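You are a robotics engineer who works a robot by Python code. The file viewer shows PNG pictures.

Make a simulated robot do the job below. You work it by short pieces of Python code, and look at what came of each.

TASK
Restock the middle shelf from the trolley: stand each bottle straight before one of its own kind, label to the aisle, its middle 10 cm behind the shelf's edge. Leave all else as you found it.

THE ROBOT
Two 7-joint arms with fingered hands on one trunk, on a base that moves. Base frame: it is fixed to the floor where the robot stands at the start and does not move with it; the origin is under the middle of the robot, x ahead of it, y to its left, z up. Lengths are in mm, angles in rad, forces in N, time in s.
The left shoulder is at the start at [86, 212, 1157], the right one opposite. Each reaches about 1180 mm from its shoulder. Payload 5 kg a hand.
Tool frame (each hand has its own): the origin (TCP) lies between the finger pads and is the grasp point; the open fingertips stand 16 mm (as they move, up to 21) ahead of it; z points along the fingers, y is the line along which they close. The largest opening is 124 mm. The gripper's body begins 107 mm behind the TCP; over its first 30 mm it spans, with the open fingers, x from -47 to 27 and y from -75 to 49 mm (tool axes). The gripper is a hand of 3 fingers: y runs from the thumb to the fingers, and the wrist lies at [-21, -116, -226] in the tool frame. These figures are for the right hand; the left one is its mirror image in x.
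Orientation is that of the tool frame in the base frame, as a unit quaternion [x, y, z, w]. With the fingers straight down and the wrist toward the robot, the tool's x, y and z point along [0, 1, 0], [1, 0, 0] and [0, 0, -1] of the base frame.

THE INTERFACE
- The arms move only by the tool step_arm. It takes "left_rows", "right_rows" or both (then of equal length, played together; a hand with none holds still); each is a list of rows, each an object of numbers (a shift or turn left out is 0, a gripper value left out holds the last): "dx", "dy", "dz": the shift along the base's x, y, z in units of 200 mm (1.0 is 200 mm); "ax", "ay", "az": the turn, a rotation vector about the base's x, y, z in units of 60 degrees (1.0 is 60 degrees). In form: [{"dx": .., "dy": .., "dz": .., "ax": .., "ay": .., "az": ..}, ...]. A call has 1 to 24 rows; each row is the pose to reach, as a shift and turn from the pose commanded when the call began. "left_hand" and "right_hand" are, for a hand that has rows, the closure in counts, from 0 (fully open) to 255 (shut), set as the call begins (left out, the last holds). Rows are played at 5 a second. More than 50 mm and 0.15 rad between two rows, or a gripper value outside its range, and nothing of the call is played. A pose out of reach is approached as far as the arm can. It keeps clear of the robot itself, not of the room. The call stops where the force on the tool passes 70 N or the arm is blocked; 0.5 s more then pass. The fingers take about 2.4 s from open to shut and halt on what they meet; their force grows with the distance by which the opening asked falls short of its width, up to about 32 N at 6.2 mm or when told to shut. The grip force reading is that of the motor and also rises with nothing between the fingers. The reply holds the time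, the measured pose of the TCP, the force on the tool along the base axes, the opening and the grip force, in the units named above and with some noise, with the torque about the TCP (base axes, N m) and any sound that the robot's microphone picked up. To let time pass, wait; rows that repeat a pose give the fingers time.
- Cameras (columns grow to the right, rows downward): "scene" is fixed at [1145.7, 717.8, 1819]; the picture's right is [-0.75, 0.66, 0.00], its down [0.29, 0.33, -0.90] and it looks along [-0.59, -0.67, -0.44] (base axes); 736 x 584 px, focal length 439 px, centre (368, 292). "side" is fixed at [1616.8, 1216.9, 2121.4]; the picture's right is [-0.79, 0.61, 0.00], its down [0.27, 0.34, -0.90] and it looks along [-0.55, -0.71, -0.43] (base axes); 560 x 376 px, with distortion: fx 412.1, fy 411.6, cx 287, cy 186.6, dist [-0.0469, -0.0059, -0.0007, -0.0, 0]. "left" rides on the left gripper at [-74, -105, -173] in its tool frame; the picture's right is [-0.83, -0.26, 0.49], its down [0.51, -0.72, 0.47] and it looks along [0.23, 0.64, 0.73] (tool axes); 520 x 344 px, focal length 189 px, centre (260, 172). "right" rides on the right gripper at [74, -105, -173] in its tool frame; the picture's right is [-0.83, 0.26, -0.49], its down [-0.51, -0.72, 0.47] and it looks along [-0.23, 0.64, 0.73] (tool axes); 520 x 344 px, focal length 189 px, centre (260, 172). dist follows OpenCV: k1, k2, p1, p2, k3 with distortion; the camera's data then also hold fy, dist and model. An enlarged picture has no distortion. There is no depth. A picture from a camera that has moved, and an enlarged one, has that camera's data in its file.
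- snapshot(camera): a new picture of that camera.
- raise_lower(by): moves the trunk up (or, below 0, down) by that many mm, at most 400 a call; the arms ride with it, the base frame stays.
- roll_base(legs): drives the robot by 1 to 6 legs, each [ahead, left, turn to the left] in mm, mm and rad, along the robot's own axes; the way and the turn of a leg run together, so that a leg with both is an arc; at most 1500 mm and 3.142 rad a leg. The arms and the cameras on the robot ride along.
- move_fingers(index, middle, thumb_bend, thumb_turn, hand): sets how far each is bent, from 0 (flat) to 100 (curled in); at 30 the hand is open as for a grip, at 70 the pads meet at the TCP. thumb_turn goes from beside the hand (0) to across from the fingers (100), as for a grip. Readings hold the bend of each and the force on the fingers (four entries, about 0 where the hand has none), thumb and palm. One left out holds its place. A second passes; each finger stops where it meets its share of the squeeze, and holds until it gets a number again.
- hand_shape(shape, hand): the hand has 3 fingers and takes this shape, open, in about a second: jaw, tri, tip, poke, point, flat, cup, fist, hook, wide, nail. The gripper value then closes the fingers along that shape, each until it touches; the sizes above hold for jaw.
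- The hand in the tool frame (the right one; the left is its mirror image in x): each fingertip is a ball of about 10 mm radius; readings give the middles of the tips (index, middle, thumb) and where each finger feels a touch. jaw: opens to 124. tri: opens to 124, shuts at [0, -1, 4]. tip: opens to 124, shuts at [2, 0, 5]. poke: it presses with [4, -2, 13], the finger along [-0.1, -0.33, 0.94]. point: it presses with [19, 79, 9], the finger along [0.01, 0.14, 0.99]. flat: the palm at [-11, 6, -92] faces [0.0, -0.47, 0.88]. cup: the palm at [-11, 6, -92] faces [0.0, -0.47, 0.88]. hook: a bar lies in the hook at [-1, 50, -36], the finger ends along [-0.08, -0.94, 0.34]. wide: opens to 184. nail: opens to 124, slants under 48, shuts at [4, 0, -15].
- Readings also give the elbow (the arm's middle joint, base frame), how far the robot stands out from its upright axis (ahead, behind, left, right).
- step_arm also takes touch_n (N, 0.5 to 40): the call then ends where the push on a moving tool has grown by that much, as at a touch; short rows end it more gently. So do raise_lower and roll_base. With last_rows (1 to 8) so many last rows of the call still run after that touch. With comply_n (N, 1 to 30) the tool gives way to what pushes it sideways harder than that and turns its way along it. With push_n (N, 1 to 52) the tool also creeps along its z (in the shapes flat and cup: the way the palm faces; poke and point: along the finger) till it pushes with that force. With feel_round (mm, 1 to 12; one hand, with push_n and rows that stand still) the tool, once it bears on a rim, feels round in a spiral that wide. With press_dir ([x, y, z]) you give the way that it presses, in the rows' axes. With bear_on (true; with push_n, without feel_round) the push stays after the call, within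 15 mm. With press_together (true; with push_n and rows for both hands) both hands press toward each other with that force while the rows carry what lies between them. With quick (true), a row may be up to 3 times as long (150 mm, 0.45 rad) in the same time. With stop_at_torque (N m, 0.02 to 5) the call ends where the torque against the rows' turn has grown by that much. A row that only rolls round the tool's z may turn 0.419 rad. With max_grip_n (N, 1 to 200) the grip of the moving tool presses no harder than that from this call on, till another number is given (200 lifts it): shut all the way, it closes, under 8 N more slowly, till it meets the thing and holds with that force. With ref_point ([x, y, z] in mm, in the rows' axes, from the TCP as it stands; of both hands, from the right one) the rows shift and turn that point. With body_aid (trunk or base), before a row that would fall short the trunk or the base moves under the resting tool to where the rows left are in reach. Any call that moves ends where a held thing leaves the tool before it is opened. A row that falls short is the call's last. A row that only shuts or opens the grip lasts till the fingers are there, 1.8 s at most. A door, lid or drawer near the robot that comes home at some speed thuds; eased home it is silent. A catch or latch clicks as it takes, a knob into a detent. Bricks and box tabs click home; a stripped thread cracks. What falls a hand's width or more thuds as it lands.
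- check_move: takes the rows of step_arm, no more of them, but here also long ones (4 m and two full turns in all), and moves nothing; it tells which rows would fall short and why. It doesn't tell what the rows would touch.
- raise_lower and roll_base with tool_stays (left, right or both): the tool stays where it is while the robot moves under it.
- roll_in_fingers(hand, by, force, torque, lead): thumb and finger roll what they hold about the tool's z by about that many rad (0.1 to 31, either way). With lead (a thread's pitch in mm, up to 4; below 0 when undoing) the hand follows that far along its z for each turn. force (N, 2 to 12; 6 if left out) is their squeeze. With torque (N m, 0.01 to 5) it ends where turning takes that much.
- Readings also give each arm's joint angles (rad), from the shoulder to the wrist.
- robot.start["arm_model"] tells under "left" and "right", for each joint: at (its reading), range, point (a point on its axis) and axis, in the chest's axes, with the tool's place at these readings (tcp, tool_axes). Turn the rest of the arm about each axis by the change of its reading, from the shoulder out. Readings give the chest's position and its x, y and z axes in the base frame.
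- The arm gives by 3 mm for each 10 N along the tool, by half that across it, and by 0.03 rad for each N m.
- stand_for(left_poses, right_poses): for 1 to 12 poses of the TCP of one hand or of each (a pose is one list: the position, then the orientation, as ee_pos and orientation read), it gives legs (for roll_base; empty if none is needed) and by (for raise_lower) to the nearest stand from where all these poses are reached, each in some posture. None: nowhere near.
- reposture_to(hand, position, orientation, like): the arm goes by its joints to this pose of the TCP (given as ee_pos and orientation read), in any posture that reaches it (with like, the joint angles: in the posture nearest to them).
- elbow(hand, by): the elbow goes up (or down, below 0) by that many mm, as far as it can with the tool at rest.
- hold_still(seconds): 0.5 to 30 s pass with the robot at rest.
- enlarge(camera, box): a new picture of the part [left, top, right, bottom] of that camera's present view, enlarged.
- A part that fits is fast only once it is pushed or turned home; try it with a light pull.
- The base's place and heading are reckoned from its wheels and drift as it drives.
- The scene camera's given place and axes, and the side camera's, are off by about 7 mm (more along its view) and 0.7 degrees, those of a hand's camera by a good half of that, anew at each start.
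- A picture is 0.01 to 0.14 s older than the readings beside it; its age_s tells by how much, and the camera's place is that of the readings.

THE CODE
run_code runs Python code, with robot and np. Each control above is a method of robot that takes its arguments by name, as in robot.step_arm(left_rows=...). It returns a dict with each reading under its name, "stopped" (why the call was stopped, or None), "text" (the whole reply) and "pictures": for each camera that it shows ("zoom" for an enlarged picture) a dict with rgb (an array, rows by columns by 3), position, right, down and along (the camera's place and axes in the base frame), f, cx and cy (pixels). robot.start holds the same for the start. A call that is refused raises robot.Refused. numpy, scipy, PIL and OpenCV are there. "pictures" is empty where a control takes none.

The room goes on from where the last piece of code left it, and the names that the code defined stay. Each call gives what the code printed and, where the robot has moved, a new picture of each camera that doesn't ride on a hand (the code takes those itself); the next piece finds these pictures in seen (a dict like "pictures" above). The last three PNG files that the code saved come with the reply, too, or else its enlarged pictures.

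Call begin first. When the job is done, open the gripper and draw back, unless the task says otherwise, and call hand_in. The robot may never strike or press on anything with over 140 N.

Request:
begin()

```text
The code runs in /workdir/runs/start0.
time: 0.0
left_ee_pos: [410.6, -65.8, 1181.2]
left_orientation: [0.707, 0.708, 0.0, 0.001]
left_force: [0.0, 0.4, 0.0]
left_ft_torque: [0.0, 0.02, -0.02]
left_finger_gap: 123.6
left_grasp_force: 0.1
left_shape: jaw
left_bend: [30.0, 30.0, 30.0, 97.0]
left_finger forces: [0.1, 0.1, 0.0, 0.0, 0.0, 0.1]
left_fingertips: [[-9.3, 71.3, 4.3], [17.0, 71.2, 4.9], [0.6, -72.0, 1.7]]
left_joint angles: [2.499, 0.323, -1.122, 2.368, 1.63, -2.011, 1.998]
left_elbow: [515.4, 329.0, 1333.7]
right_ee_pos: [638.9, -54.6, 1045.5]
right_orientation: [0.707, 0.707, 0.0, 0.0]
right_force: [0.6, 0.2, -0.1]
right_ft_torque: [-0.01, 0.03, 0.02]
right_finger_gap: 123.5
right_grasp_force: 0.1
right_shape: jaw
right_bend: [30.0, 30.0, 30.0, 97.0]
right_finger forces: [0.0, 0.1, 0.0, 0.0, 0.1, 0.0]
right_fingertips: [[8.8, 70.9, 3.6], [-16.3, 71.8, 5.1], [-0.3, -72.3, 1.6]]
right_joint angles: [1.941, 0.66, -1.063, 2.225, -2.143, 1.873, -1.838]
right_elbow: [481.5, -480.0, 1095.5]
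trunk travel left (down, up): [-350.0, 213.0]
robot x, y, heading: [-2.0, -0.4, -0.001]
stands out: [736.0, 284.0, 425.0, 570.0]
chest position: [69.5, -0.1, 1168.1]
chest axes: [[0.8428, 0.0, -0.5382], [0.0, 1.0, 0.0], [0.5382, 0.0, 0.8428]]
at 0 s; pictures: scene, side
```

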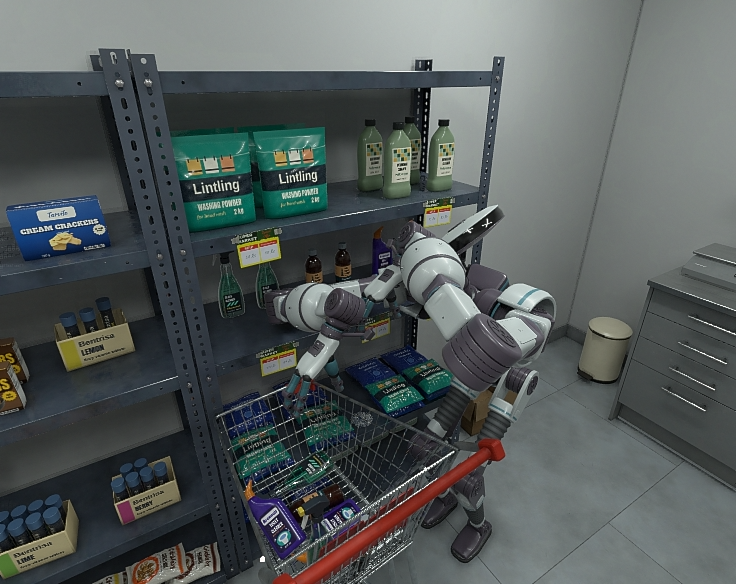

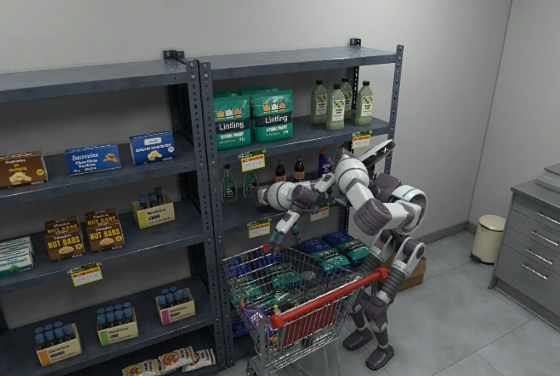

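```python
import numpy as np
from PIL import Image
print(robot.start.keys())
print(robot.start['arm_model'])
def save(p,name,scale=1):
    im=Image.fromarray(np.asarray(p['rgb']).astype(np.uint8))
    if scale!=1: im=im.resize((int(im.width*scale),int(im.height*scale)),Image.LANCZOS)
    im.save(name)
r=robot.snapshot(camera='left'); pl=r['pictures']['left']; save(pl,'l.png',2)
r=robot.snapshot(camera='right'); pr=r['pictures']['right']; save(pr,'r.png',2)
print({k:v for k,v in pr.items() if k!='rgb'})
print({k:v for k,v in pl.items() if k!='rgb'})
r=robot.enlarge(camera='scene',box=[200,380,460,584]); save(r['pictures']['zoom'],'z.png')
print({k:(v if k!='rgb' else v.shape) for k,v in r['pictures']['zoom'].items()})
```

```text
dict_keys(['stopped', 'text', 'time', 'left_ee_pos', 'left_orientation', 'left_force', 'left_ft_torque', 'left_finger_gap', 'left_grasp_force', 'left_shape', 'left_bend', 'left_finger forces', 'left_fingertips', 'left_joint angles', 'left_elbow', 'right_ee_pos', 'right_orientation', 'right_force', 'right_ft_torque', 'right_finger_gap', 'right_grasp_force', 'right_shape', 'right_bend', 'right_finger forces', 'right_fingertips', 'right_joint angles', 'right_elbow', 'trunk travel left (down, up)', 'robot x, y, heading', 'stands out', 'chest position', 'chest axes', 'pictures', 'arm_model'])
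{'left': {'at': [2.49896, 0.32289, -1.12277, 2.36894, 1.62961, -2.0101, 1.9977], 'range': [[-1.15192, 2.96706], [-0.40143, 2.56563], [-2.56563, 2.56563], [0.03491, 2.51327], [-2.86234, 2.86234], [-2.00713, 2.00713], [-3.00197, 3.00197]], 'point': [[20.0, 127.9, 0.0], [20.0, 211.7, 0.0], [101.6, 257.3, 108.9], [285.6, 332.9, 380.7], [220.5, 202.4, 383.7], [61.6, -45.0, 322.9], [113.1, -45.0, 303.7]], 'axis': [[0.0, -1.0, 0.0], [-0.8005, 0.0, 0.5993], [-0.5683, -0.3174, -0.7591], [0.8039, -0.4107, -0.4301], [0.5293, 0.8239, 0.2025], [-0.3181, 0.414, -0.8529], [-0.937, -0.0001, 0.3494]], 'slides': [False, False, False, False, False, False, False], 'tcp': [280.5, -66.3, 195.1], 'tool_axes': [[-0.0001, 1.0, 0.0], [0.8429, 0.0001, 0.5381], [0.5381, 0.0, -0.8429]]}, 'right': {'at': [1.94046, 0.65991, -1.0636, 2.22529, -2.14274, 1.87309, -1.83731], 'range': [[-1.15192, 2.96706], [-0.40143, 2.56563], [-2.56563, 2.56563], [0.03491, 2.51327], [-2.86234, 2.86234], [-2.00713, 2.00713], [-3.00197, 3.00197]], 'point': [[20.0, -128.0, 0.0], [20.0, -211.7, 0.0], [125.7, -299.7, 41.0], [384.1, -480.2, 159.8], [385.1, -352.4, 229.9], [327.7, -75.8, 331.8], [379.2, -75.8, 312.6]], 'axis': [[0.0, -1.0, 0.0], [0.3613, 0.0, -0.9325], [0.7367, -0.613, 0.2854], [-0.5934, -0.3837, 0.7076], [-0.1913, 0.9211, 0.3391], [-0.3362, 0.263, -0.9043], [0.9373, -0.0002, -0.3486]], 'slides': [False, False, False, False, False, False, False], 'tcp': [546.7, -54.5, 204.2], 'tool_axes': [[0.0001, 1.0, -0.0003], [0.8424, 0.0001, 0.5388], [0.5388, -0.0003, -0.8424]]}}
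{'position': array([ 535.7,   20. , 1218.6]), 'right': array([ 0.2632, -0.8296,  0.4926]), 'down': array([-0.7203, -0.5086, -0.4718]), 'along': array([ 0.6418, -0.2307, -0.7313]), 'f': 188.9, 'cx': 260.0, 'cy': 172.0, 'age_s': 0.032}
{'position': array([ 305.5, -140.4, 1355.1]), 'right': array([-0.2605, -0.8305, -0.4922]), 'down': array([-0.7226,  0.5059, -0.4712]), 'along': array([ 0.6404,  0.2328, -0.7319]), 'f': 188.9, 'cx': 260.0, 'cy': 172.0, 'age_s': 0.022}
{'position': array([1145.7,  717.8, 1819. ]), 'right': array([-0.7504,  0.661 ,  0.    ]), 'down': array([ 0.2937,  0.3334, -0.8959]), 'along': array([-0.5921, -0.6723, -0.4443]), 'f': 1242.5, 'cx': 475.6, 'cy': -242.6, 'age_s': 0.04, 'rgb': (584, 736, 3)}
at 0 s; pictures: l.png, r.png, z.png
```

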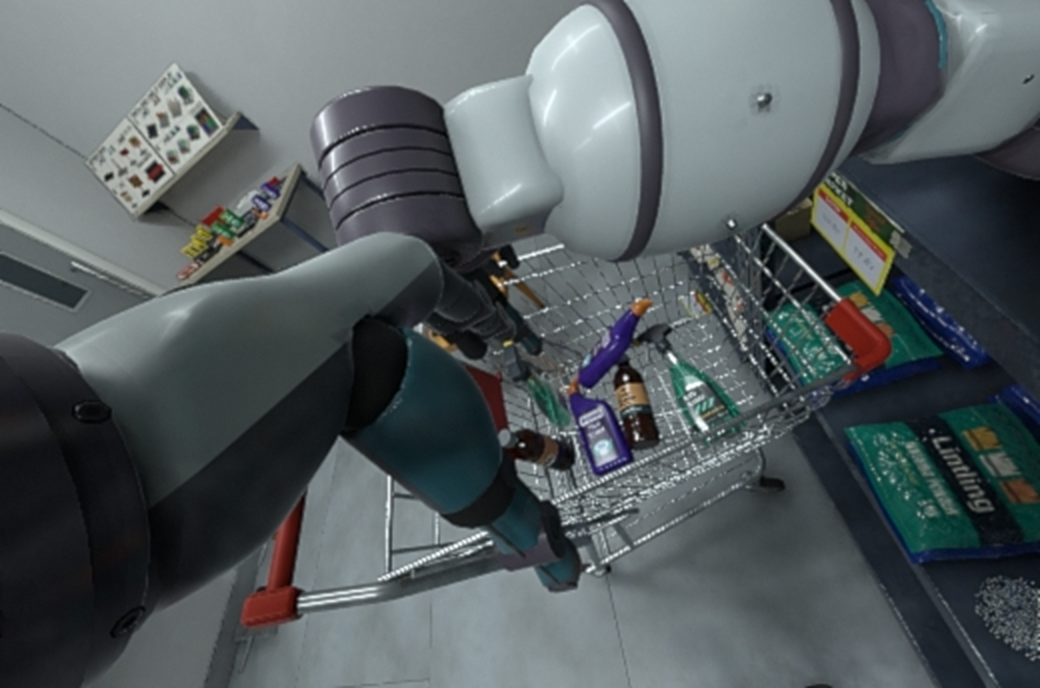

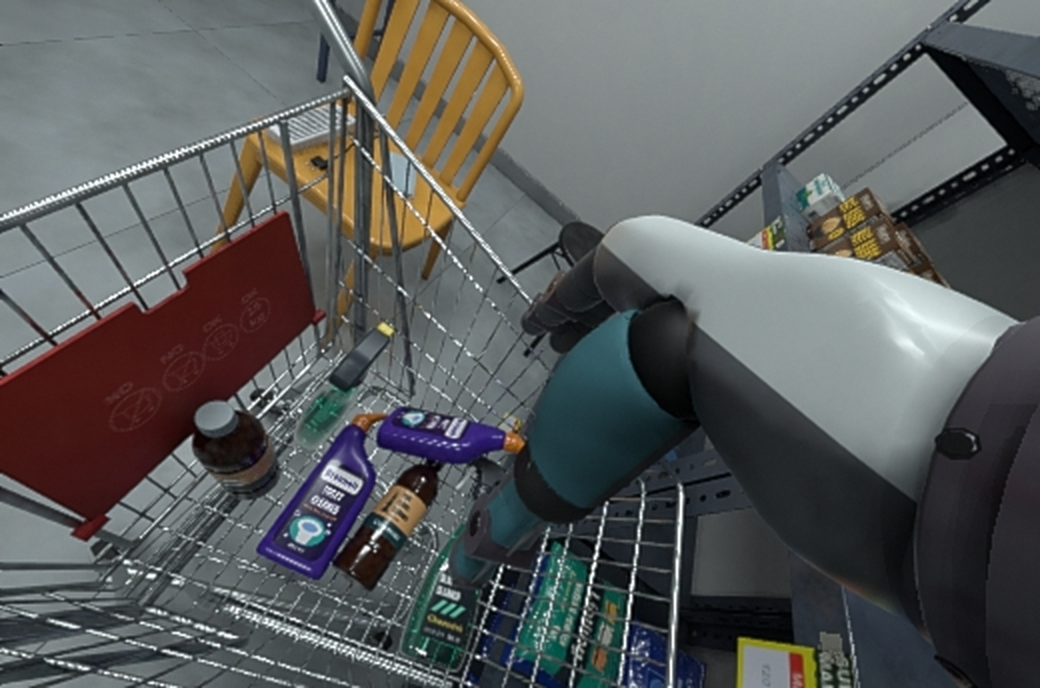

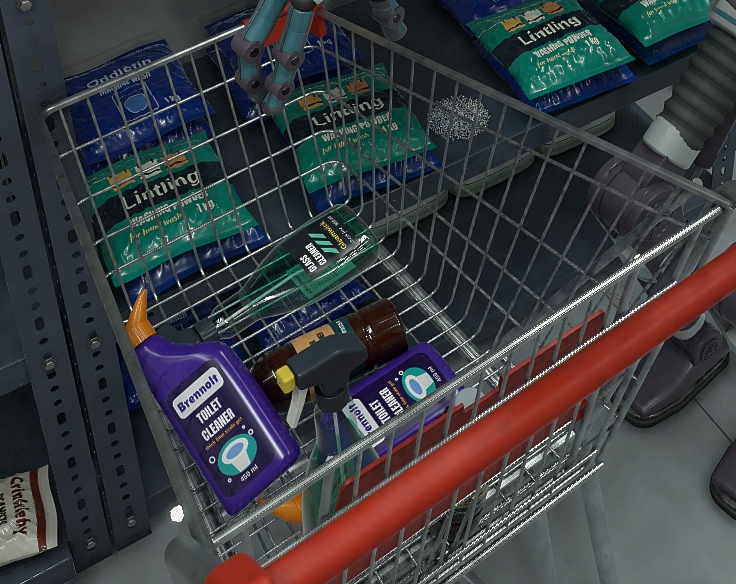

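```python
r=robot.enlarge(camera='scene',box=[190,200,450,400]); save(r['pictures']['zoom'],'z1.png',1.5)
r=robot.enlarge(camera='right',box=[70,140,290,344]); save(r['pictures']['zoom'],'z2.png',2)
r=robot.enlarge(camera='side',box=[190,130,400,376]); save(r['pictures']['zoom'],'z3.png',2)
```

```text
at 0 s; pictures: z1.png, z2.png, z3.png
```

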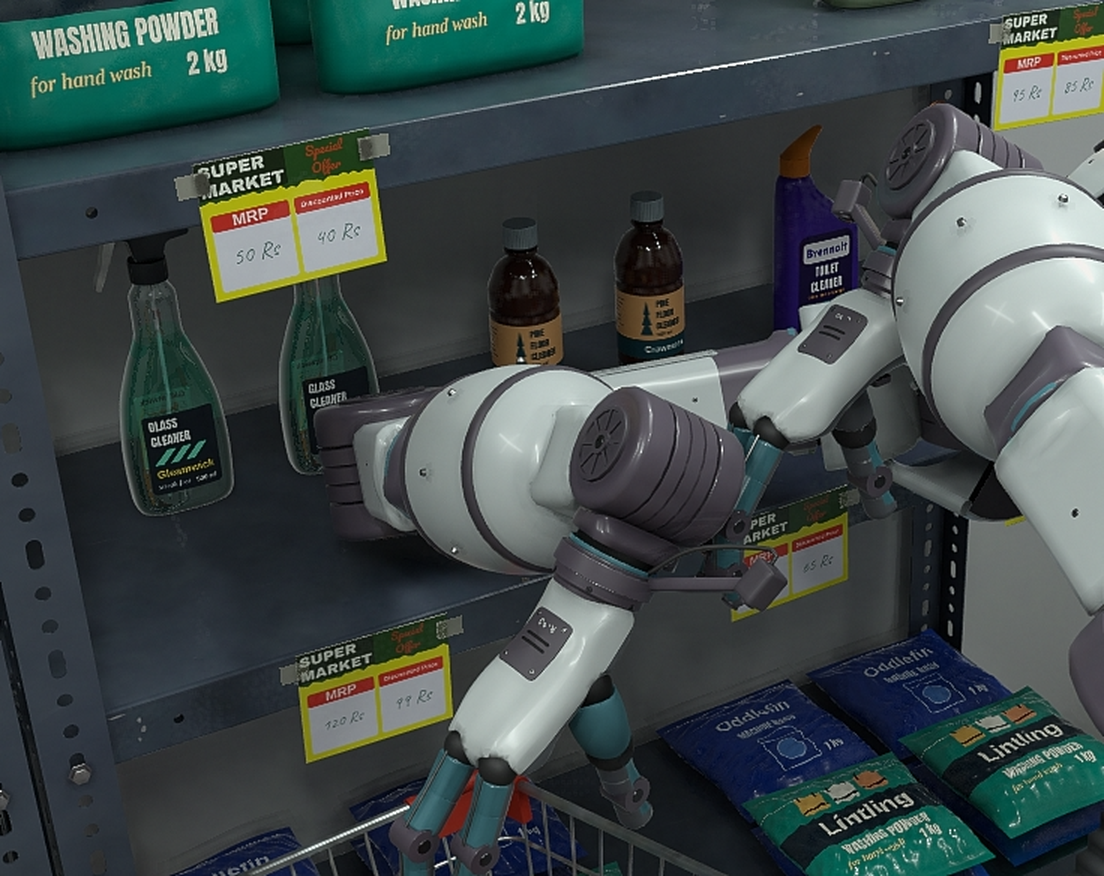

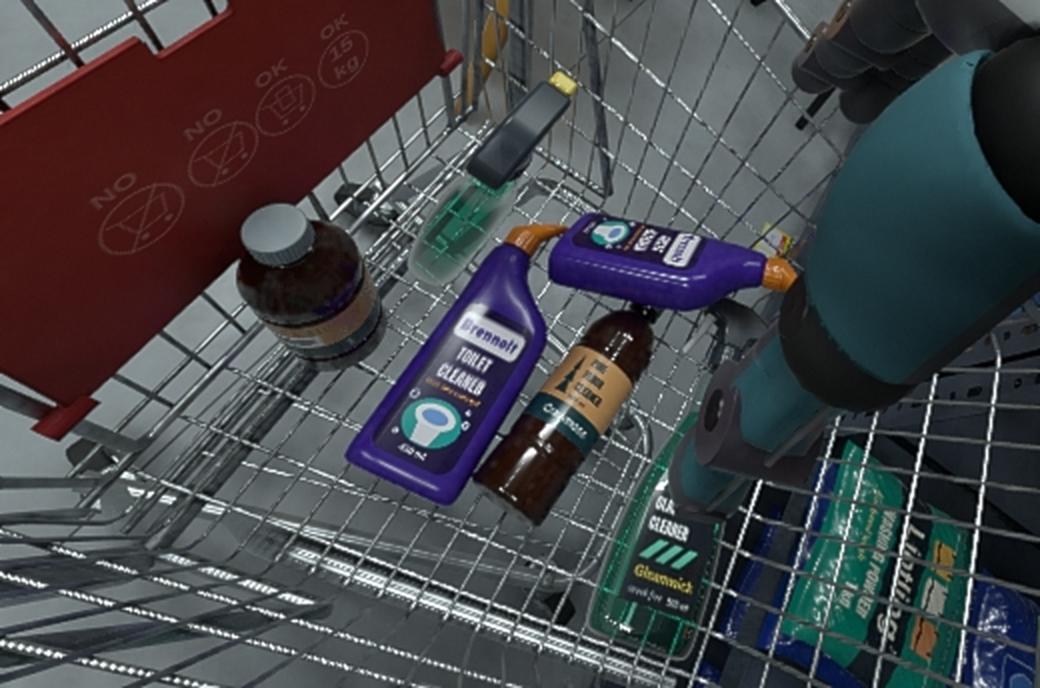

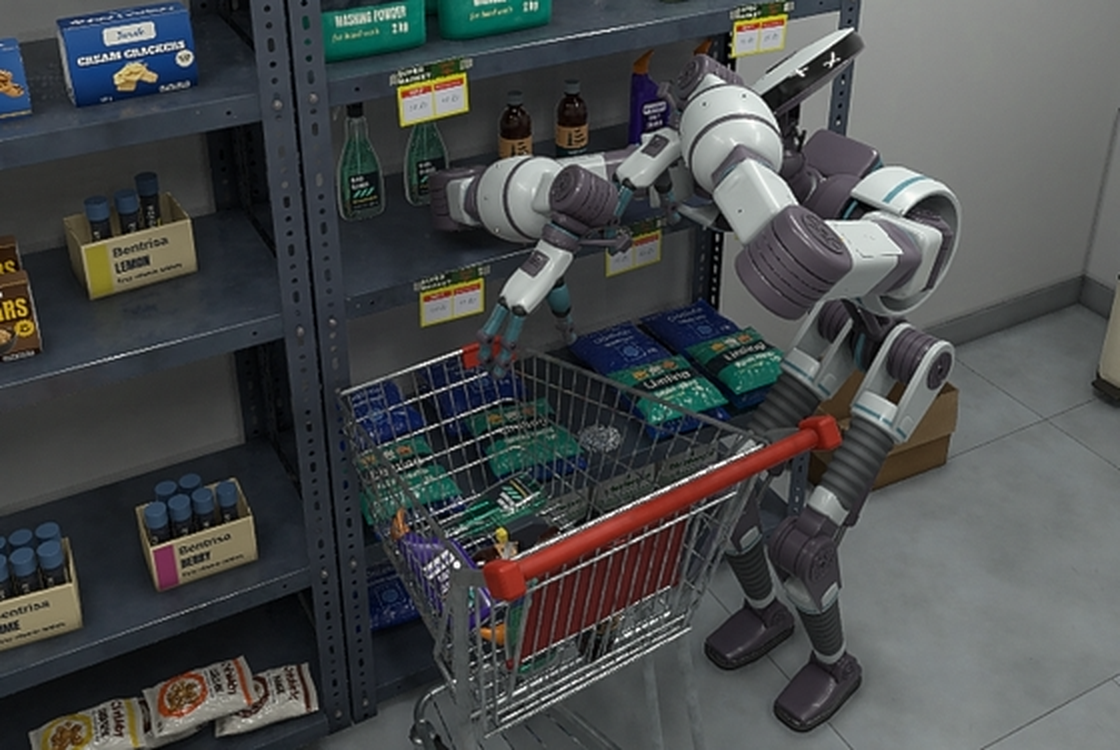

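```python
import cv2, time
from scipy.spatial.transform import Rotation as Rot
np.set_printoptions(precision=3,suppress=True,linewidth=150)
def ray(p,u,v):
    d=np.array(p['along'])+np.array(p['right'])*(u-p['cx'])/p['f']+np.array(p['down'])*(v-p['cy'])/p.get('fy',p['f'])
    return np.array(p['position'],float),d/np.linalg.norm(d)
def proj(p,X):
    X=np.atleast_2d(np.array(X,float))-np.array(p['position'])
    z=X@np.array(p['along'])
    return np.stack([p['cx']+p['f']*(X@np.array(p['right']))/z,p['cy']+p.get('fy',p['f'])*(X@np.array(p['down']))/z],1)
def tri(*rays):
    A=np.zeros((3,3));b=np.zeros(3)
    for o,d in rays:
        M=np.eye(3)-np.outer(d,d);A+=M;b+=M@o
    X=np.linalg.solve(A,b)
    return X,[round(float(np.linalg.norm(np.cross(X-o,d))),1) for o,d in rays]
def hit(r,axis,val):
    o,d=r; return o+d*(val-o[axis])/d[axis]
S0=robot.start['pictures']['scene']; D0=robot.start['pictures']['side']
print({k:v for k,v in D0.items() if k!='rgb'})
zs=robot.enlarge(camera='scene',box=[200,380,460,584])['pictures']['zoom']
zr=robot.enlarge(camera='right',box=[70,140,290,344])['pictures']['zoom']
z1=robot.enlarge(camera='scene',box=[190,200,450,400])['pictures']['zoom']
print(zr['rgb'].shape,z1['rgb'].shape)
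# spray yellow nozzle
print('nozzle',tri(ray(zs,286,377),ray(zr,563/2,84/2)))
print('purple1 label center',tri(ray(zs,237,455),ray(zr,610/2,233/2)))
print('purple2 label center',tri(ray(zs,415,382),ray(zr,431/2,421/2),ray(pl,605/2,450/2)))
print('purple1 tip',tri(ray(zs,141,300),ray(pl,645/2,303/2)))
print('brown cap',tri(ray(zr,274/2,230/2),ray(pl,505/2,437/2)))
print('red corner',tri(ray(S0,313,386),ray(pl,880/2,350/2)))
print('handle end',tri(ray(S0,493,450),ray(pl,265/2,607/2)))
print('tag corner BL',tri(ray(z1,307/1.5,761/1.5),ray(pl,812/2,222/2)))
print('tag corner BR',tri(ray(z1,452/1.5,723/1.5),ray(pl,880/2,293/2)))
```

```text
{'position': array([1616.8, 1216.9, 2121.4]), 'right': array([-0.789,  0.615,  0.   ]), 'down': array([ 0.265,  0.34 , -0.902]), 'along': array([-0.555, -0.711, -0.431]), 'f': 412.1, 'cx': 287.0, 'cy': 186.6, 'fy': 411.6, 'dist': array([-0.047, -0.006, -0.001, -0.   ,  0.   ]), 'model': 'radial', 'age_s': 0.019}
(344, 520, 3) (584, 736, 3)
nozzle (array([781.433,  53.994, 841.416]), [2.1, 2.1])
purple1 label center (array([792.76 , -39.857, 642.235]), [2.7, 2.7])
purple2 label center (array([598.618,   5.014, 619.787]), [6.2, 9.7, 7.4])
purple1 tip (array([ 795.605, -217.673,  705.361]), [3.4, 3.4])
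brown cap (array([649.163, 148.283, 750.168]), [4.0, 4.0])
red corner (array([ 465.367, -370.566,  821.89 ]), [13.2, 13.2])
handle end (array([ 438.991,  349.799, 1044.16 ]), [0.6, 0.6])
tag corner BL (array([ 621.062, -410.579,  909.012]), [4.0, 4.0])
tag corner BR (array([ 501.455, -391.381,  901.279]), [0.8, 0.8])
at 0 s; pictures: 008_zoom.png, 009_zoom.png, 010_zoom.png
```

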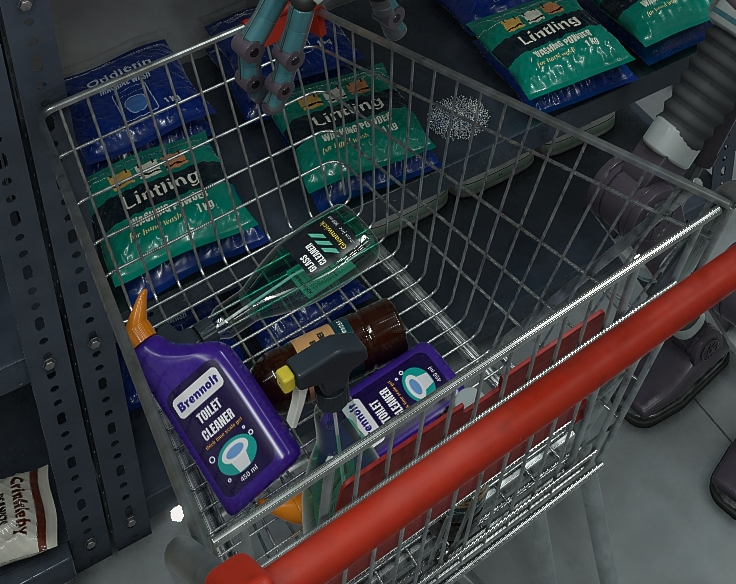

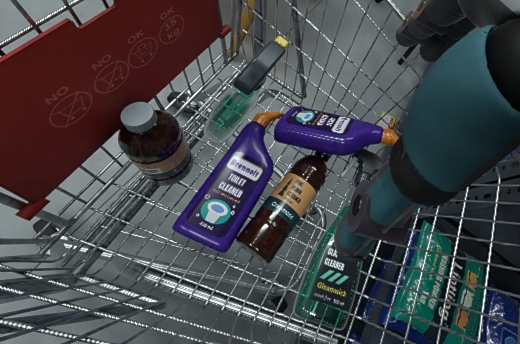

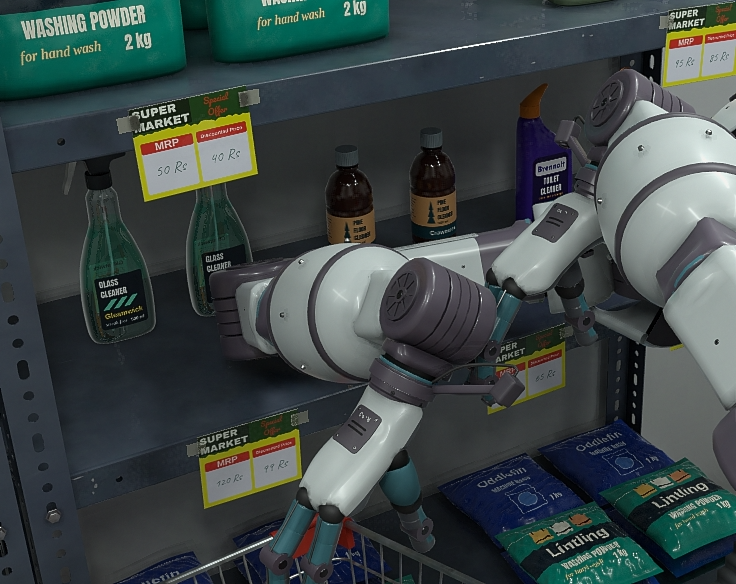

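```python
za=robot.enlarge(camera='scene',box=[130,40,330,200])['pictures']['zoom']
zb=robot.enlarge(camera='scene',box=[340,40,540,260])['pictures']['zoom']
zc=robot.enlarge(camera='scene',box=[140,200,340,420])['pictures']['zoom']
save(za,'a.png',1.5);save(zb,'b.png',1.5);save(zc,'c.png',1.5)
for z in (za,zb,zc): print(z['rgb'].shape,z['f'],z['cx'],z['cy'])
```

```text
(584, 736, 3) 1602.1 871.7 919.8
(584, 736, 3) 1165.2 176.9 668.9
(584, 736, 3) 1165.2 707.8 244.2
at 0 s; pictures: a.png, b.png, c.png
```

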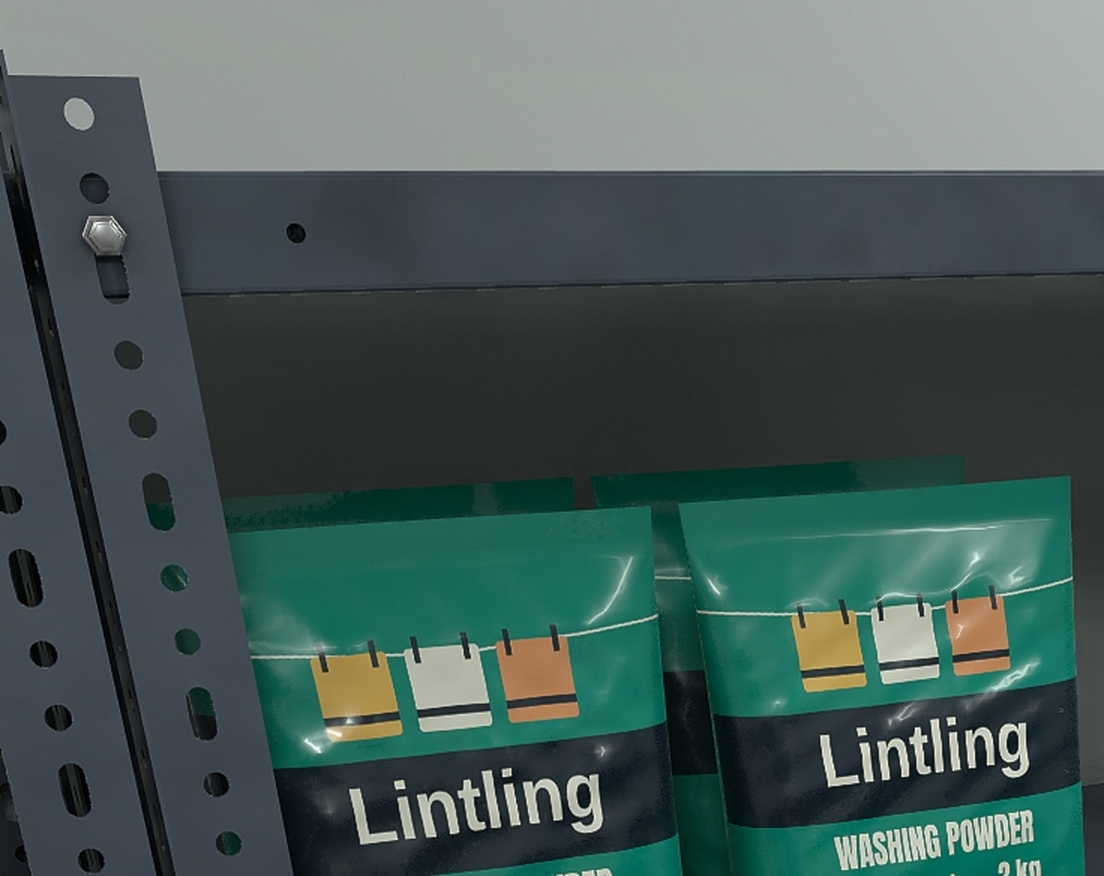

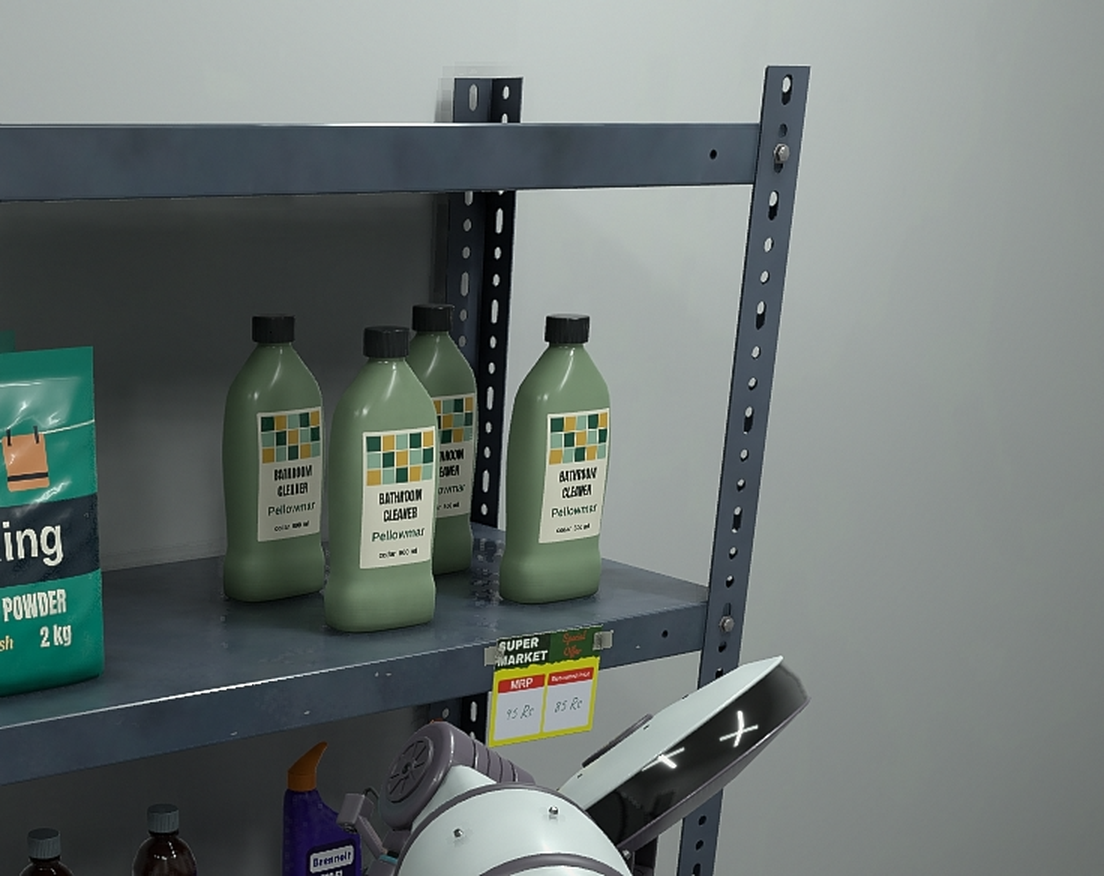

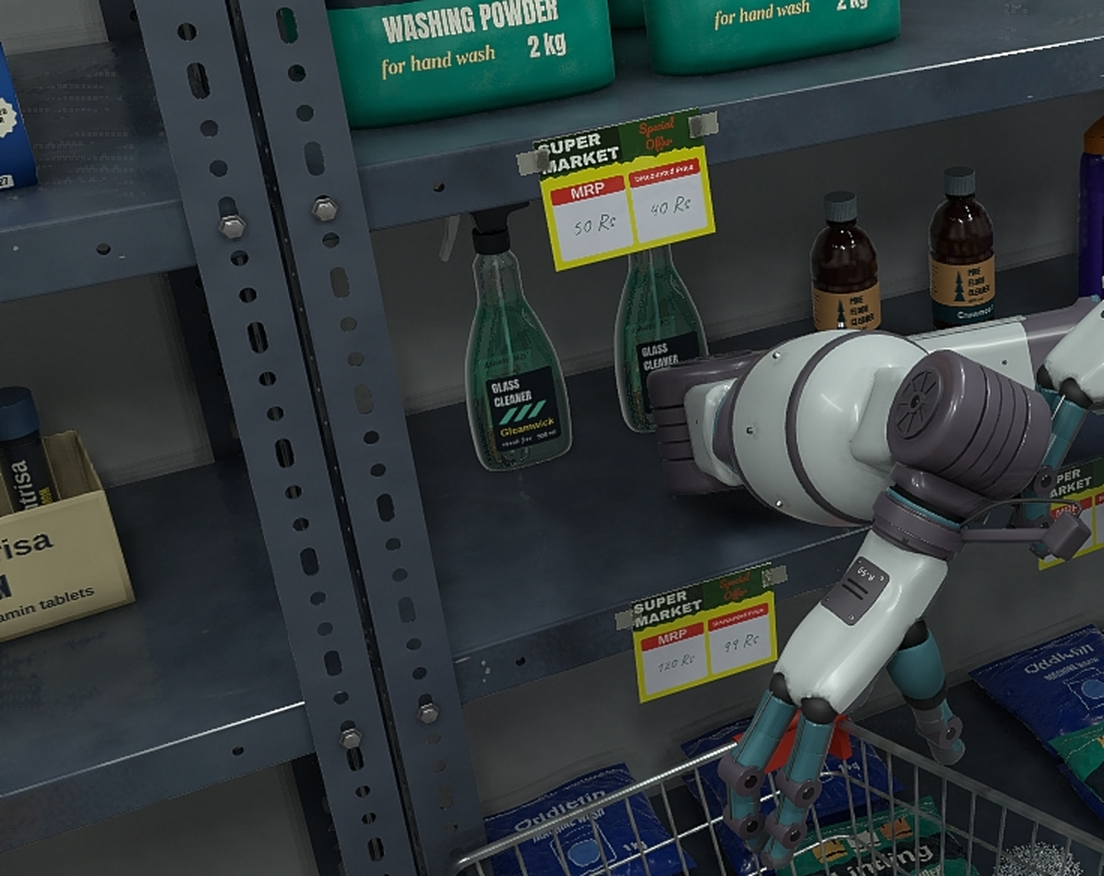

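```python
def R15(z,u,v): return ray(z,u/1.5,v/1.5)
# upper shelf top edge
a=hit(R15(zc,358,168),2,1400); b=hit(R15(zb,707,603),2,1400); print(a,b,np.degrees(np.arctan2(*(a-b)[[1,0]])))
a=hit(R15(zc,460,660),2,1000); b=hit(R15(zc,840,535),2,1000); print(a,b,np.degrees(np.arctan2(*(a-b)[[1,0]])))
for y in (-400,-420):
  print(y)
  for n,z,u,v in [('up L top',zc,358,168),('up L bot',zc,370,230),('up R top',zb,707,603),('mid L top',zc,457,660),('mid L bot',zc,465,703),('mid top',zc,840,535),('tag bl',zc,557,270),('tag br',zc,716,232),('tag2 bl',zb,489,745),('tag2 br',zb,593,730),('top',zb,760,125),('topL',za,160,172),('ltag',zc,640,702),('ltag',zc,777,661)]:
    print(n,hit(R15(z,u,v),1,y))
for n,z,u,v in [('spray1',zc,522,462),('brown2',z1,650,360)]:
    print(n,hit(R15(z,u,v),2,1000))
```

```text
[ 750.371 -475.977 1400.   ] [-342.168 -301.531 1400.   ] -9.071833681246913
[ 754.113 -444.009 1000.   ] [ 422.686 -399.3   1000.   ] -7.682846252094402
-400
up L top [ 775.532 -400.    1426.667]
up L bot [ 775.353 -400.    1382.97 ]
up R top [-485.898 -400.    1359.524]
mid L top [ 771.156 -400.    1032.082]
mid L bot [ 771.195 -400.     991.933]
mid top [ 422.233 -400.     999.487]
tag bl [ 649.156 -400.    1318.217]
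tag br [ 516.769 -400.    1312.532]
tag2 bl [-137.99  -400.    1271.728]
tag2 br [-303.753 -400.    1252.804]
top [-484.603 -400.    1829.156]
topL [ 776.771 -400.    1824.74 ]
ltag [ 629.367 -400.     921.588]
ltag [ 496.5 -400.   899.5]
-420
up L top [ 768.908 -420.    1419.647]
up L bot [ 768.727 -420.    1375.168]
up R top [-515.091 -420.    1351.303]
mid L top [ 764.455 -420.    1018.002]
mid L bot [ 764.494 -420.     977.135]
mid top [ 409.289 -420.     984.824]
tag bl [ 640.272 -420.    1309.257]
tag br [ 505.516 -420.    1303.471]
tag2 bl [-160.959 -420.    1261.936]
tag2 br [-329.688 -420.    1242.673]
top [-513.773 -420.    1829.338]
topL [ 770.17  -420.    1824.843]
ltag [ 620.129 -420.     905.532]
ltag [ 484.884 -420.     883.048]
spray1 [ 574.134 -706.79  1000.   ]
brown2 [  68.612 -671.515 1000.   ]
at 0 s; pictures: none, as the robot has not moved
```

```python
AM=robot.start['arm_model']
def fk_chest(hand,q):
    m=AM[hand]; R=np.eye(3); t=np.zeros(3); pts=[];axs=[]
    for i in range(7):
        p=R@np.array(m['point'][i])+t; a=R@np.array(m['axis'][i]); a/=np.linalg.norm(a)
        pts.append(p);axs.append(a)
        Ri=Rot.from_rotvec(a*(q[i]-m['at'][i])).as_matrix()
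        R=Ri@R; t=Ri@(t-p)+p
    return R@np.array(m['tcp'])+t, R@np.array(m['tool_axes']).T, np.array(pts),np.array(axs)
def chest_of(r): return np.array(r['chest position']),np.array(r['chest axes']).T
def fk(hand,q,ch):
    p,R,pts,axs=fk_chest(hand,q); c,C=ch
    return C@p+c,C@R,pts@C.T+c,axs@C.T
for h in ('left','right'):
    p,R,pts,axs=fk(h,robot.start[h+'_joint angles'],chest_of(robot.start)); print(p,R,pts,sep='\n')
    print(fk_chest(h,np.zeros(7)))
r=robot.roll_base(legs=[[0,180,0]]); print(r['text'])
```

```text
[ 411.124  -66.339 1182.057]
[[-0.001  1.    -0.   ]
 [ 1.     0.001 -0.   ]
 [-0.    -0.    -1.   ]]
[[  86.356  127.8   1157.336]
 [  86.356  211.6   1157.336]
 [ 213.732  257.215 1205.203]
 [ 515.064  332.862 1335.278]
 [ 461.894  202.374 1372.998]
 [ 295.401  -45.086 1407.575]
 [ 328.469  -45.063 1363.674]]
(array([  -23.356,   190.668, -1169.796]), array([[-0.   ,  0.799, -0.602],
       [ 1.   ,  0.   ,  0.   ],
       [ 0.   , -0.602, -0.799]]), array([[  20.   ,  127.9  ,    0.   ],
       [  20.   ,  211.7  ,    0.   ],
       [  19.942,  211.764, -143.517],
       [  55.875,  211.833, -478.413],
       [  19.934,  211.881, -619.783],
       [  19.903,  211.943, -920.037],
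       [  19.908,  211.958, -975.   ]]), array([[ 0., -1.,  0.],
       [ 1.,  0., -0.],
       [ 0., -0.,  1.],
       [-0., -1., -0.],
       [ 0., -0.,  1.],
       [ 0., -1., -0.],
       [-0., -0.,  1.]]))
[ 640.445  -54.713 1046.559]
[[-0.     1.     0.002]
 [ 1.     0.    -0.   ]
 [-0.     0.002 -1.   ]]
[[  86.356 -128.1   1157.336]
 [  86.356 -211.8   1157.336]
 [ 197.51  -299.81  1135.065]
 [ 479.231 -480.344 1096.293]
 [ 517.812 -352.589 1154.928]
 [ 524.308  -76.049 1271.84 ]
 [ 557.425  -76.041 1227.976]]
(array([  -23.072,  -190.317, -1169.79 ]), array([[-0.   ,  0.799, -0.602],
       [ 1.   , -0.   , -0.   ],
       [-0.   , -0.602, -0.799]]), array([[  20.   , -128.   ,    0.   ],
       [  20.   , -211.7  ,    0.   ],
       [  20.04 , -211.721, -143.518],
       [  55.942, -211.69 , -478.444],
       [  20.117, -211.662, -619.739],
       [  20.14 , -211.583, -920.049],
       [  20.14 , -211.636, -975.012]]), array([[ 0., -1.,  0.],
       [-1.,  0.,  0.],
       [-0.,  0., -1.],
       [ 0., -1., -0.],
       [-0., -0., -1.],
       [ 0., -1.,  0.],
       [-0., -0., -1.]]))
time: 2.4
left_ee_pos: [411.4, 113.8, 1181.2]
left_orientation: [0.707, 0.708, 0.0, 0.001]
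left_force: [-0.4, -1.0, 0.4]
left_ft_torque: [0.02, 0.03, -0.01]
left_finger_gap: 123.6
left_grasp_force: 0.1
left_shape: jaw
left_bend: [30.0, 30.0, 30.0, 97.0]
left_finger forces: [0.1, 0.0, 0.0, 0.0, 0.1, 0.1]
left_fingertips: [[-9.3, 71.3, 4.3], [17.0, 71.2, 4.9], [0.6, -72.0, 1.7]]
left_joint angles: [2.499, 0.323, -1.122, 2.368, 1.63, -2.011, 1.998]
left_elbow: [516.6, 513.2, 1334.8]
right_ee_pos: [638.4, 125.5, 1044.8]
right_orientation: [0.707, 0.707, 0.0, 0.0]
right_force: [0.6, -0.1, 0.4]
right_ft_torque: [0.05, -0.02, -0.04]
right_finger_gap: 123.9
right_grasp_force: 0.1
right_shape: jaw
right_bend: [30.0, 30.0, 30.0, 97.0]
right_finger forces: [0.0, 0.1, 0.1, 0.1, 0.0, 0.0]
right_fingertips: [[8.8, 70.9, 3.6], [-16.3, 71.8, 5.1], [-0.3, -72.3, 1.6]]
right_joint angles: [1.941, 0.66, -1.065, 2.225, -2.143, 1.873, -1.838]
right_elbow: [479.7, -296.9, 1097.8]
trunk travel left (down, up): [-350.0, 213.0]
robot x, y, heading: [2.0, 180.8, -0.004]
stands out: [736.0, 284.0, 424.0, 571.0]
chest position: [67.7, 180.3, 1167.6]
chest axes: [[0.8428, 0.0001, -0.5382], [0.0004, 1.0, 0.0009], [0.5382, -0.0009, 0.8428]]
at 2 s; pictures: scene, side
```

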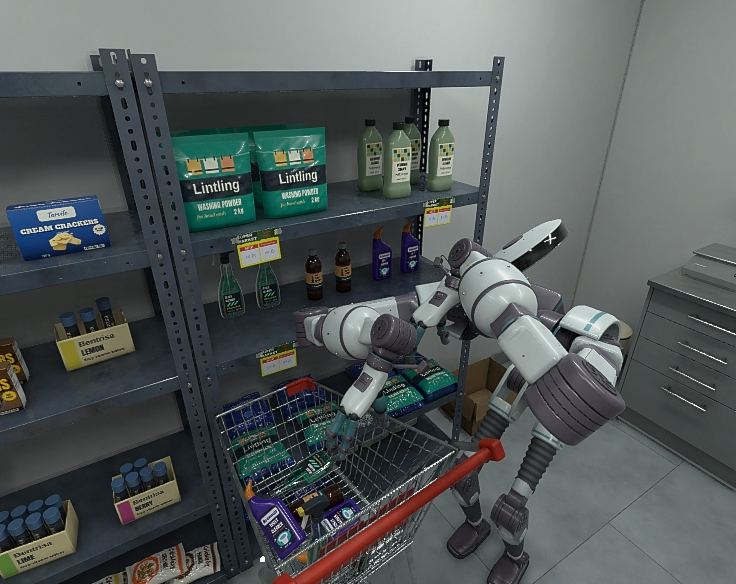

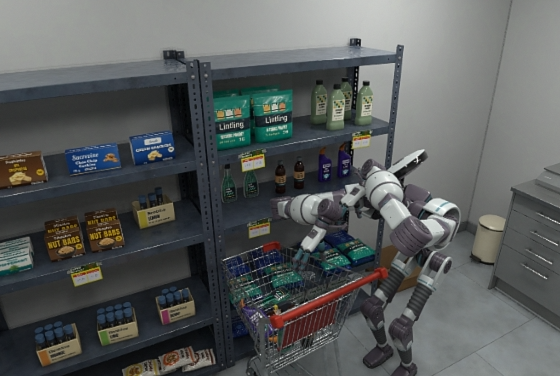

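```python
def snap(c): return robot.snapshot(camera=c)['pictures'][c]
def zoom(c,box): return robot.enlarge(camera=c,box=[int(b) for b in box])['pictures']['zoom']
pr2=snap('right');pl2=snap('left')
zr2=zoom('right',[130,150,390,344])
zsh=zoom('scene',[205,210,445,400])
save(zr2,'a.png',2);save(pl2,'b.png',2);save(zsh,'c.png',1.5)
```

```text
at 2 s; pictures: a.png, b.png, c.png
```

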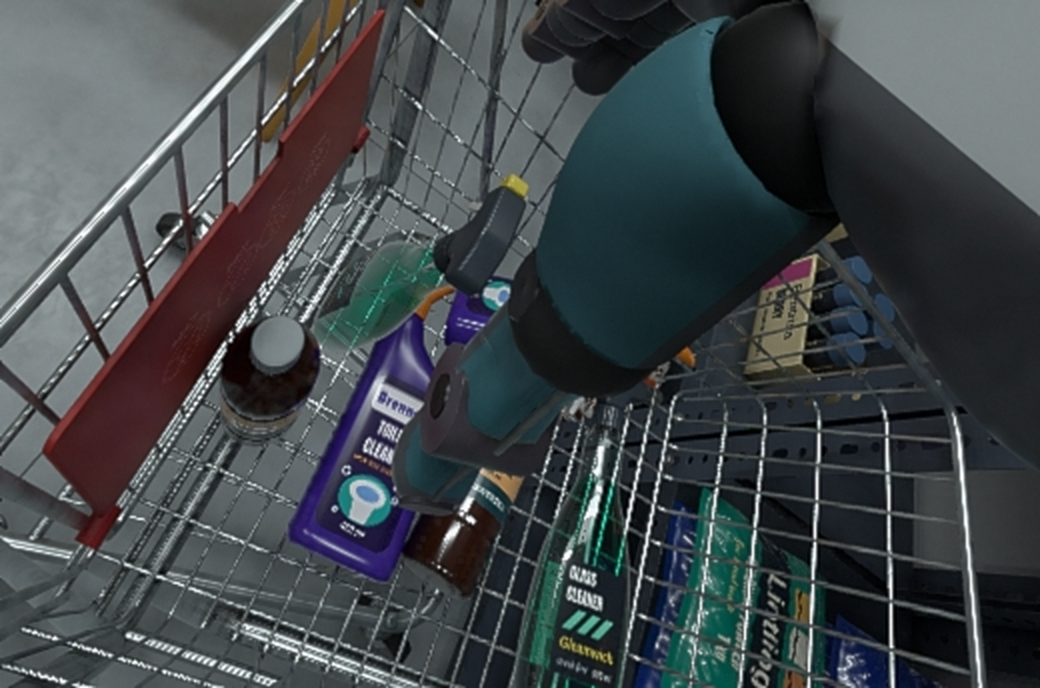

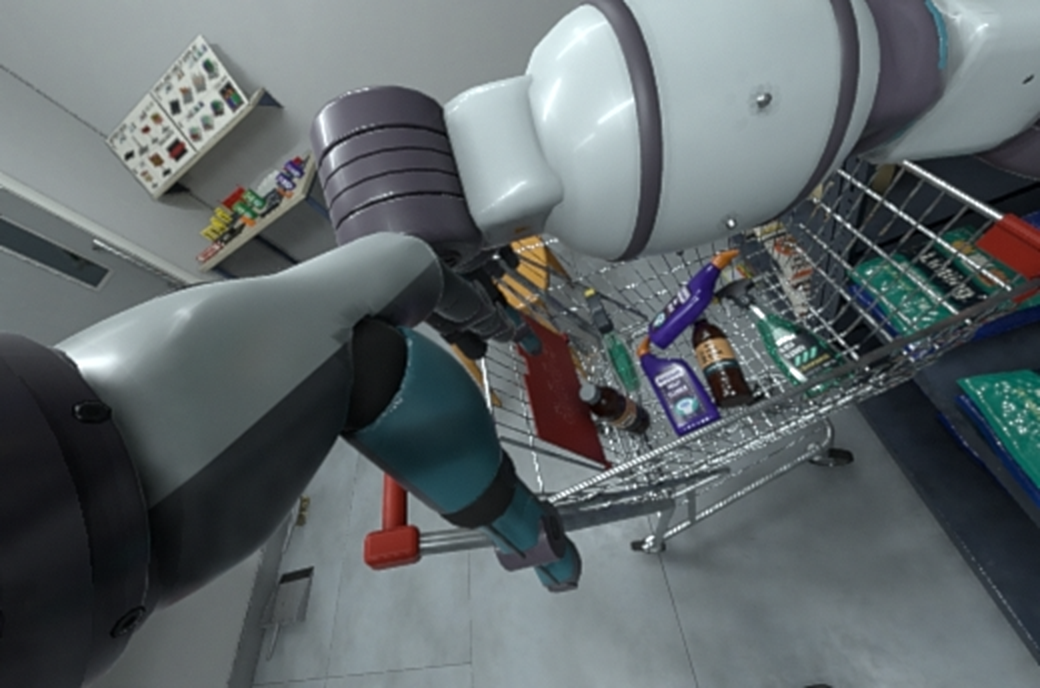

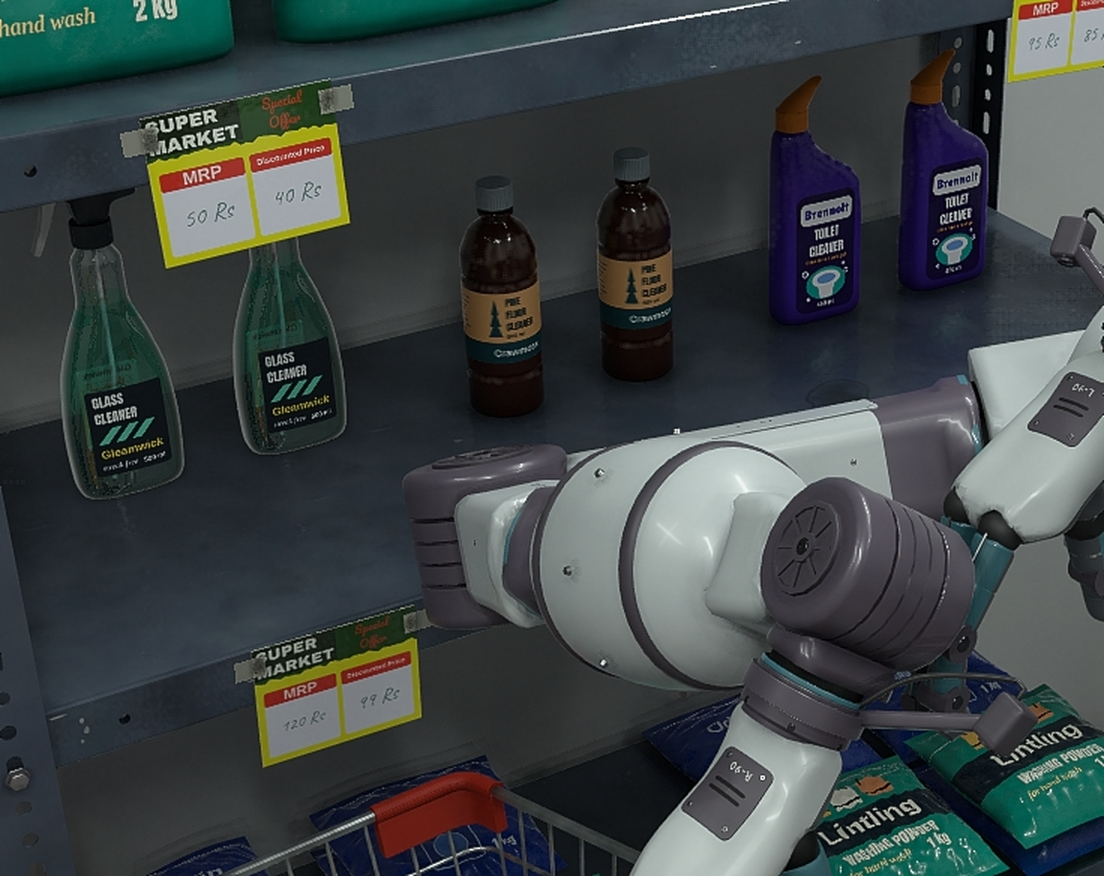

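```python
from scipy.spatial.transform import Slerp
from scipy.optimize import least_squares
ST={'r':r}
def upd(r):
    if 'left_ee_pos' in r: ST['r']=r
    return r
def pose(h,r=None):
    r=r or ST['r']; return np.array(r[h+'_ee_pos'],float),Rot.from_quat(r[h+'_orientation']).as_matrix()
def brief(r,hs=('left','right')):
    print('t',r['time'],'stopped',r['stopped'],'base',r['robot x, y, heading'],'chest',r['chest position'],'pitch %.1f'%np.degrees(np.arcsin(r['chest axes'][2][0])))
    for h in hs:
        print(' ',h,'p',r[h+'_ee_pos'],'q',r[h+'_orientation'],'F',r[h+'_force'],'T',r[h+'_ft_torque'],'gap',r[h+'_finger_gap'],'ff',r[h+'_finger forces'])
        print('     j',r[h+'_joint angles'],'elbow',r[h+'_elbow'])
    for l in r['text'].split('\n'):
        if ':' not in l or l.split(':')[0] not in r: print('  >>',l)
        elif any(k in l.lower() for k in ('sound','touch','heard')): print('  >>',l)
def unit(v): v=np.array(v,float); return v/np.linalg.norm(v)
def frame(z,y=None,x=None):
    z=unit(z)
    if y is not None:
        y=np.array(y,float); y=unit(y-z*(y@z)); x=np.cross(y,z)
    else:
        x=np.array(x,float); x=unit(x-z*(x@z)); y=np.cross(z,x)
    return np.stack([x,y,z],1)
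def quat(R): return [float(v) for v in Rot.from_matrix(R).as_quat()]
def interp(p0,R0,wps,step=35,astep=0.11):
    out=[]
    for p1,R1 in wps:
        p1=np.array(p1,float); R1=R0 if R1 is None else R1
        rv=Rot.from_matrix(R1@R0.T).as_rotvec()
        n=max(1,int(np.ceil(max(np.linalg.norm(p1-p0)/step,np.linalg.norm(rv)/astep))))
        for i in range(1,n+1):
            s=i/n; out.append((p0+(p1-p0)*s,Rot.from_rotvec(rv*s).as_matrix()@R0))
        p0,R0=p1,R1
    return out
def rows_of(p0,R0,ps):
    rows=[]
    for p,R in ps:
        d=(p-p0)/200; a=Rot.from_matrix(R@R0.T).as_rotvec()/(np.pi/3)
        rows.append(dict(dx=float(d[0]),dy=float(d[1]),dz=float(d[2]),ax=float(a[0]),ay=float(a[1]),az=float(a[2])))
    return rows
def move(h,wps,step=35,astep=0.11,grip=None,quiet=False,**kw):
    p0,R0=pose(h); ps=interp(p0,R0,wps,step,astep)
    while ps:
        n=len(ps) if len(ps)<=24 else min(24,(len(ps)+1)//2)
        chunk,ps=ps[:n],ps[n:]
        a={h+'_rows':rows_of(p0,R0,chunk)}
        if grip is not None: a[h+'_hand']=int(grip)
        r=upd(robot.step_arm(**a,**kw))
        if r['stopped']: break
        e=np.linalg.norm(pose(h)[0]-chunk[-1][0])
        if e>12 and 'push_n' not in kw: print('OFF by',e); break
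        p0,R0=chunk[-1]
    if not quiet or r['stopped']: brief(r,(h,))
    return r
def check(h,wps):
    p0,R0=pose(h); ps=[(np.array(p,float),R0 if R is None else R) for p,R in wps]
    print(robot.check_move(**{h+'_rows':rows_of(p0,R0,ps)})['text'])
def R2(z,u,v): return ray(z,u/2,v/2)
print('nozzle',tri(R2(zr,563,84),R2(zr2,515,186)),tri(R2(zr,563,84),R2(zr2,515,186),R15(zs,286*1.5,377*1.5)))
print('brown cap',tri(R2(zr,274,230),R2(zr2,277,344)))
print('p2 label',tri(R2(zr,431,421),R2(zr2,364,499)))
print('p2 corner a',tri(R2(zr,347,455),R2(zr2,291,537)))
print('p2 corner b',tri(R2(zr,450,501),R2(zr2,385,579)))
print('spray stripes',tri(R2(zr,668,554),R2(zr2,588,624)))
print('flap hinge near',tri(R2(zr,45,428),R2(zr2,88,541)))
print('flap hinge far',tri(R2(zr,455,57),R2(zr2,362,133)))
print('red corner',tri(R2(pl,845,312),R2(pl2,1000,230)))
print('handle end',tri(R2(pl,270,607),R2(pl2,392,548)))
print('front far corner',tri(R2(pl,762,225),R2(pl2,905,163)),tri(R2(pr,680,483),R2(zr2,950,405)))
```

```text
nozzle (array([780.324,  55.663, 839.818]), [0.4, 0.4]) (array([781.091,  54.378, 840.233]), [1.4, 1.8, 3.0])
brown cap (array([641.836, 145.843, 771.362]), [0.4, 0.4])
p2 label (array([602.169,  13.574, 623.168]), [0.6, 0.6])
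p2 corner a (array([565.32 ,  51.715, 605.663]), [1.1, 1.1])
p2 corner b (array([561.627, -28.247, 610.526]), [1.1, 1.1])
spray stripes (array([ 578.462, -192.041,  646.154]), [0.5, 0.5])
flap hinge near (array([526.024, 182.22 , 700.648]), [0.4, 0.4])
flap hinge far (array([841.093, 153.978, 699.502]), [0.4, 0.4])
red corner (array([ 538.779, -396.611,  810.228]), [0.0, 0.0])
handle end (array([ 433.362,  335.396, 1046.394]), [2.2, 2.2])
front far corner (array([ 665.536, -380.672,  870.802]), [14.2, 14.2]) (array([ 809.241, -409.949,  829.813]), [0.7, 0.7])
at 2 s; pictures: none, as the robot has not moved
```

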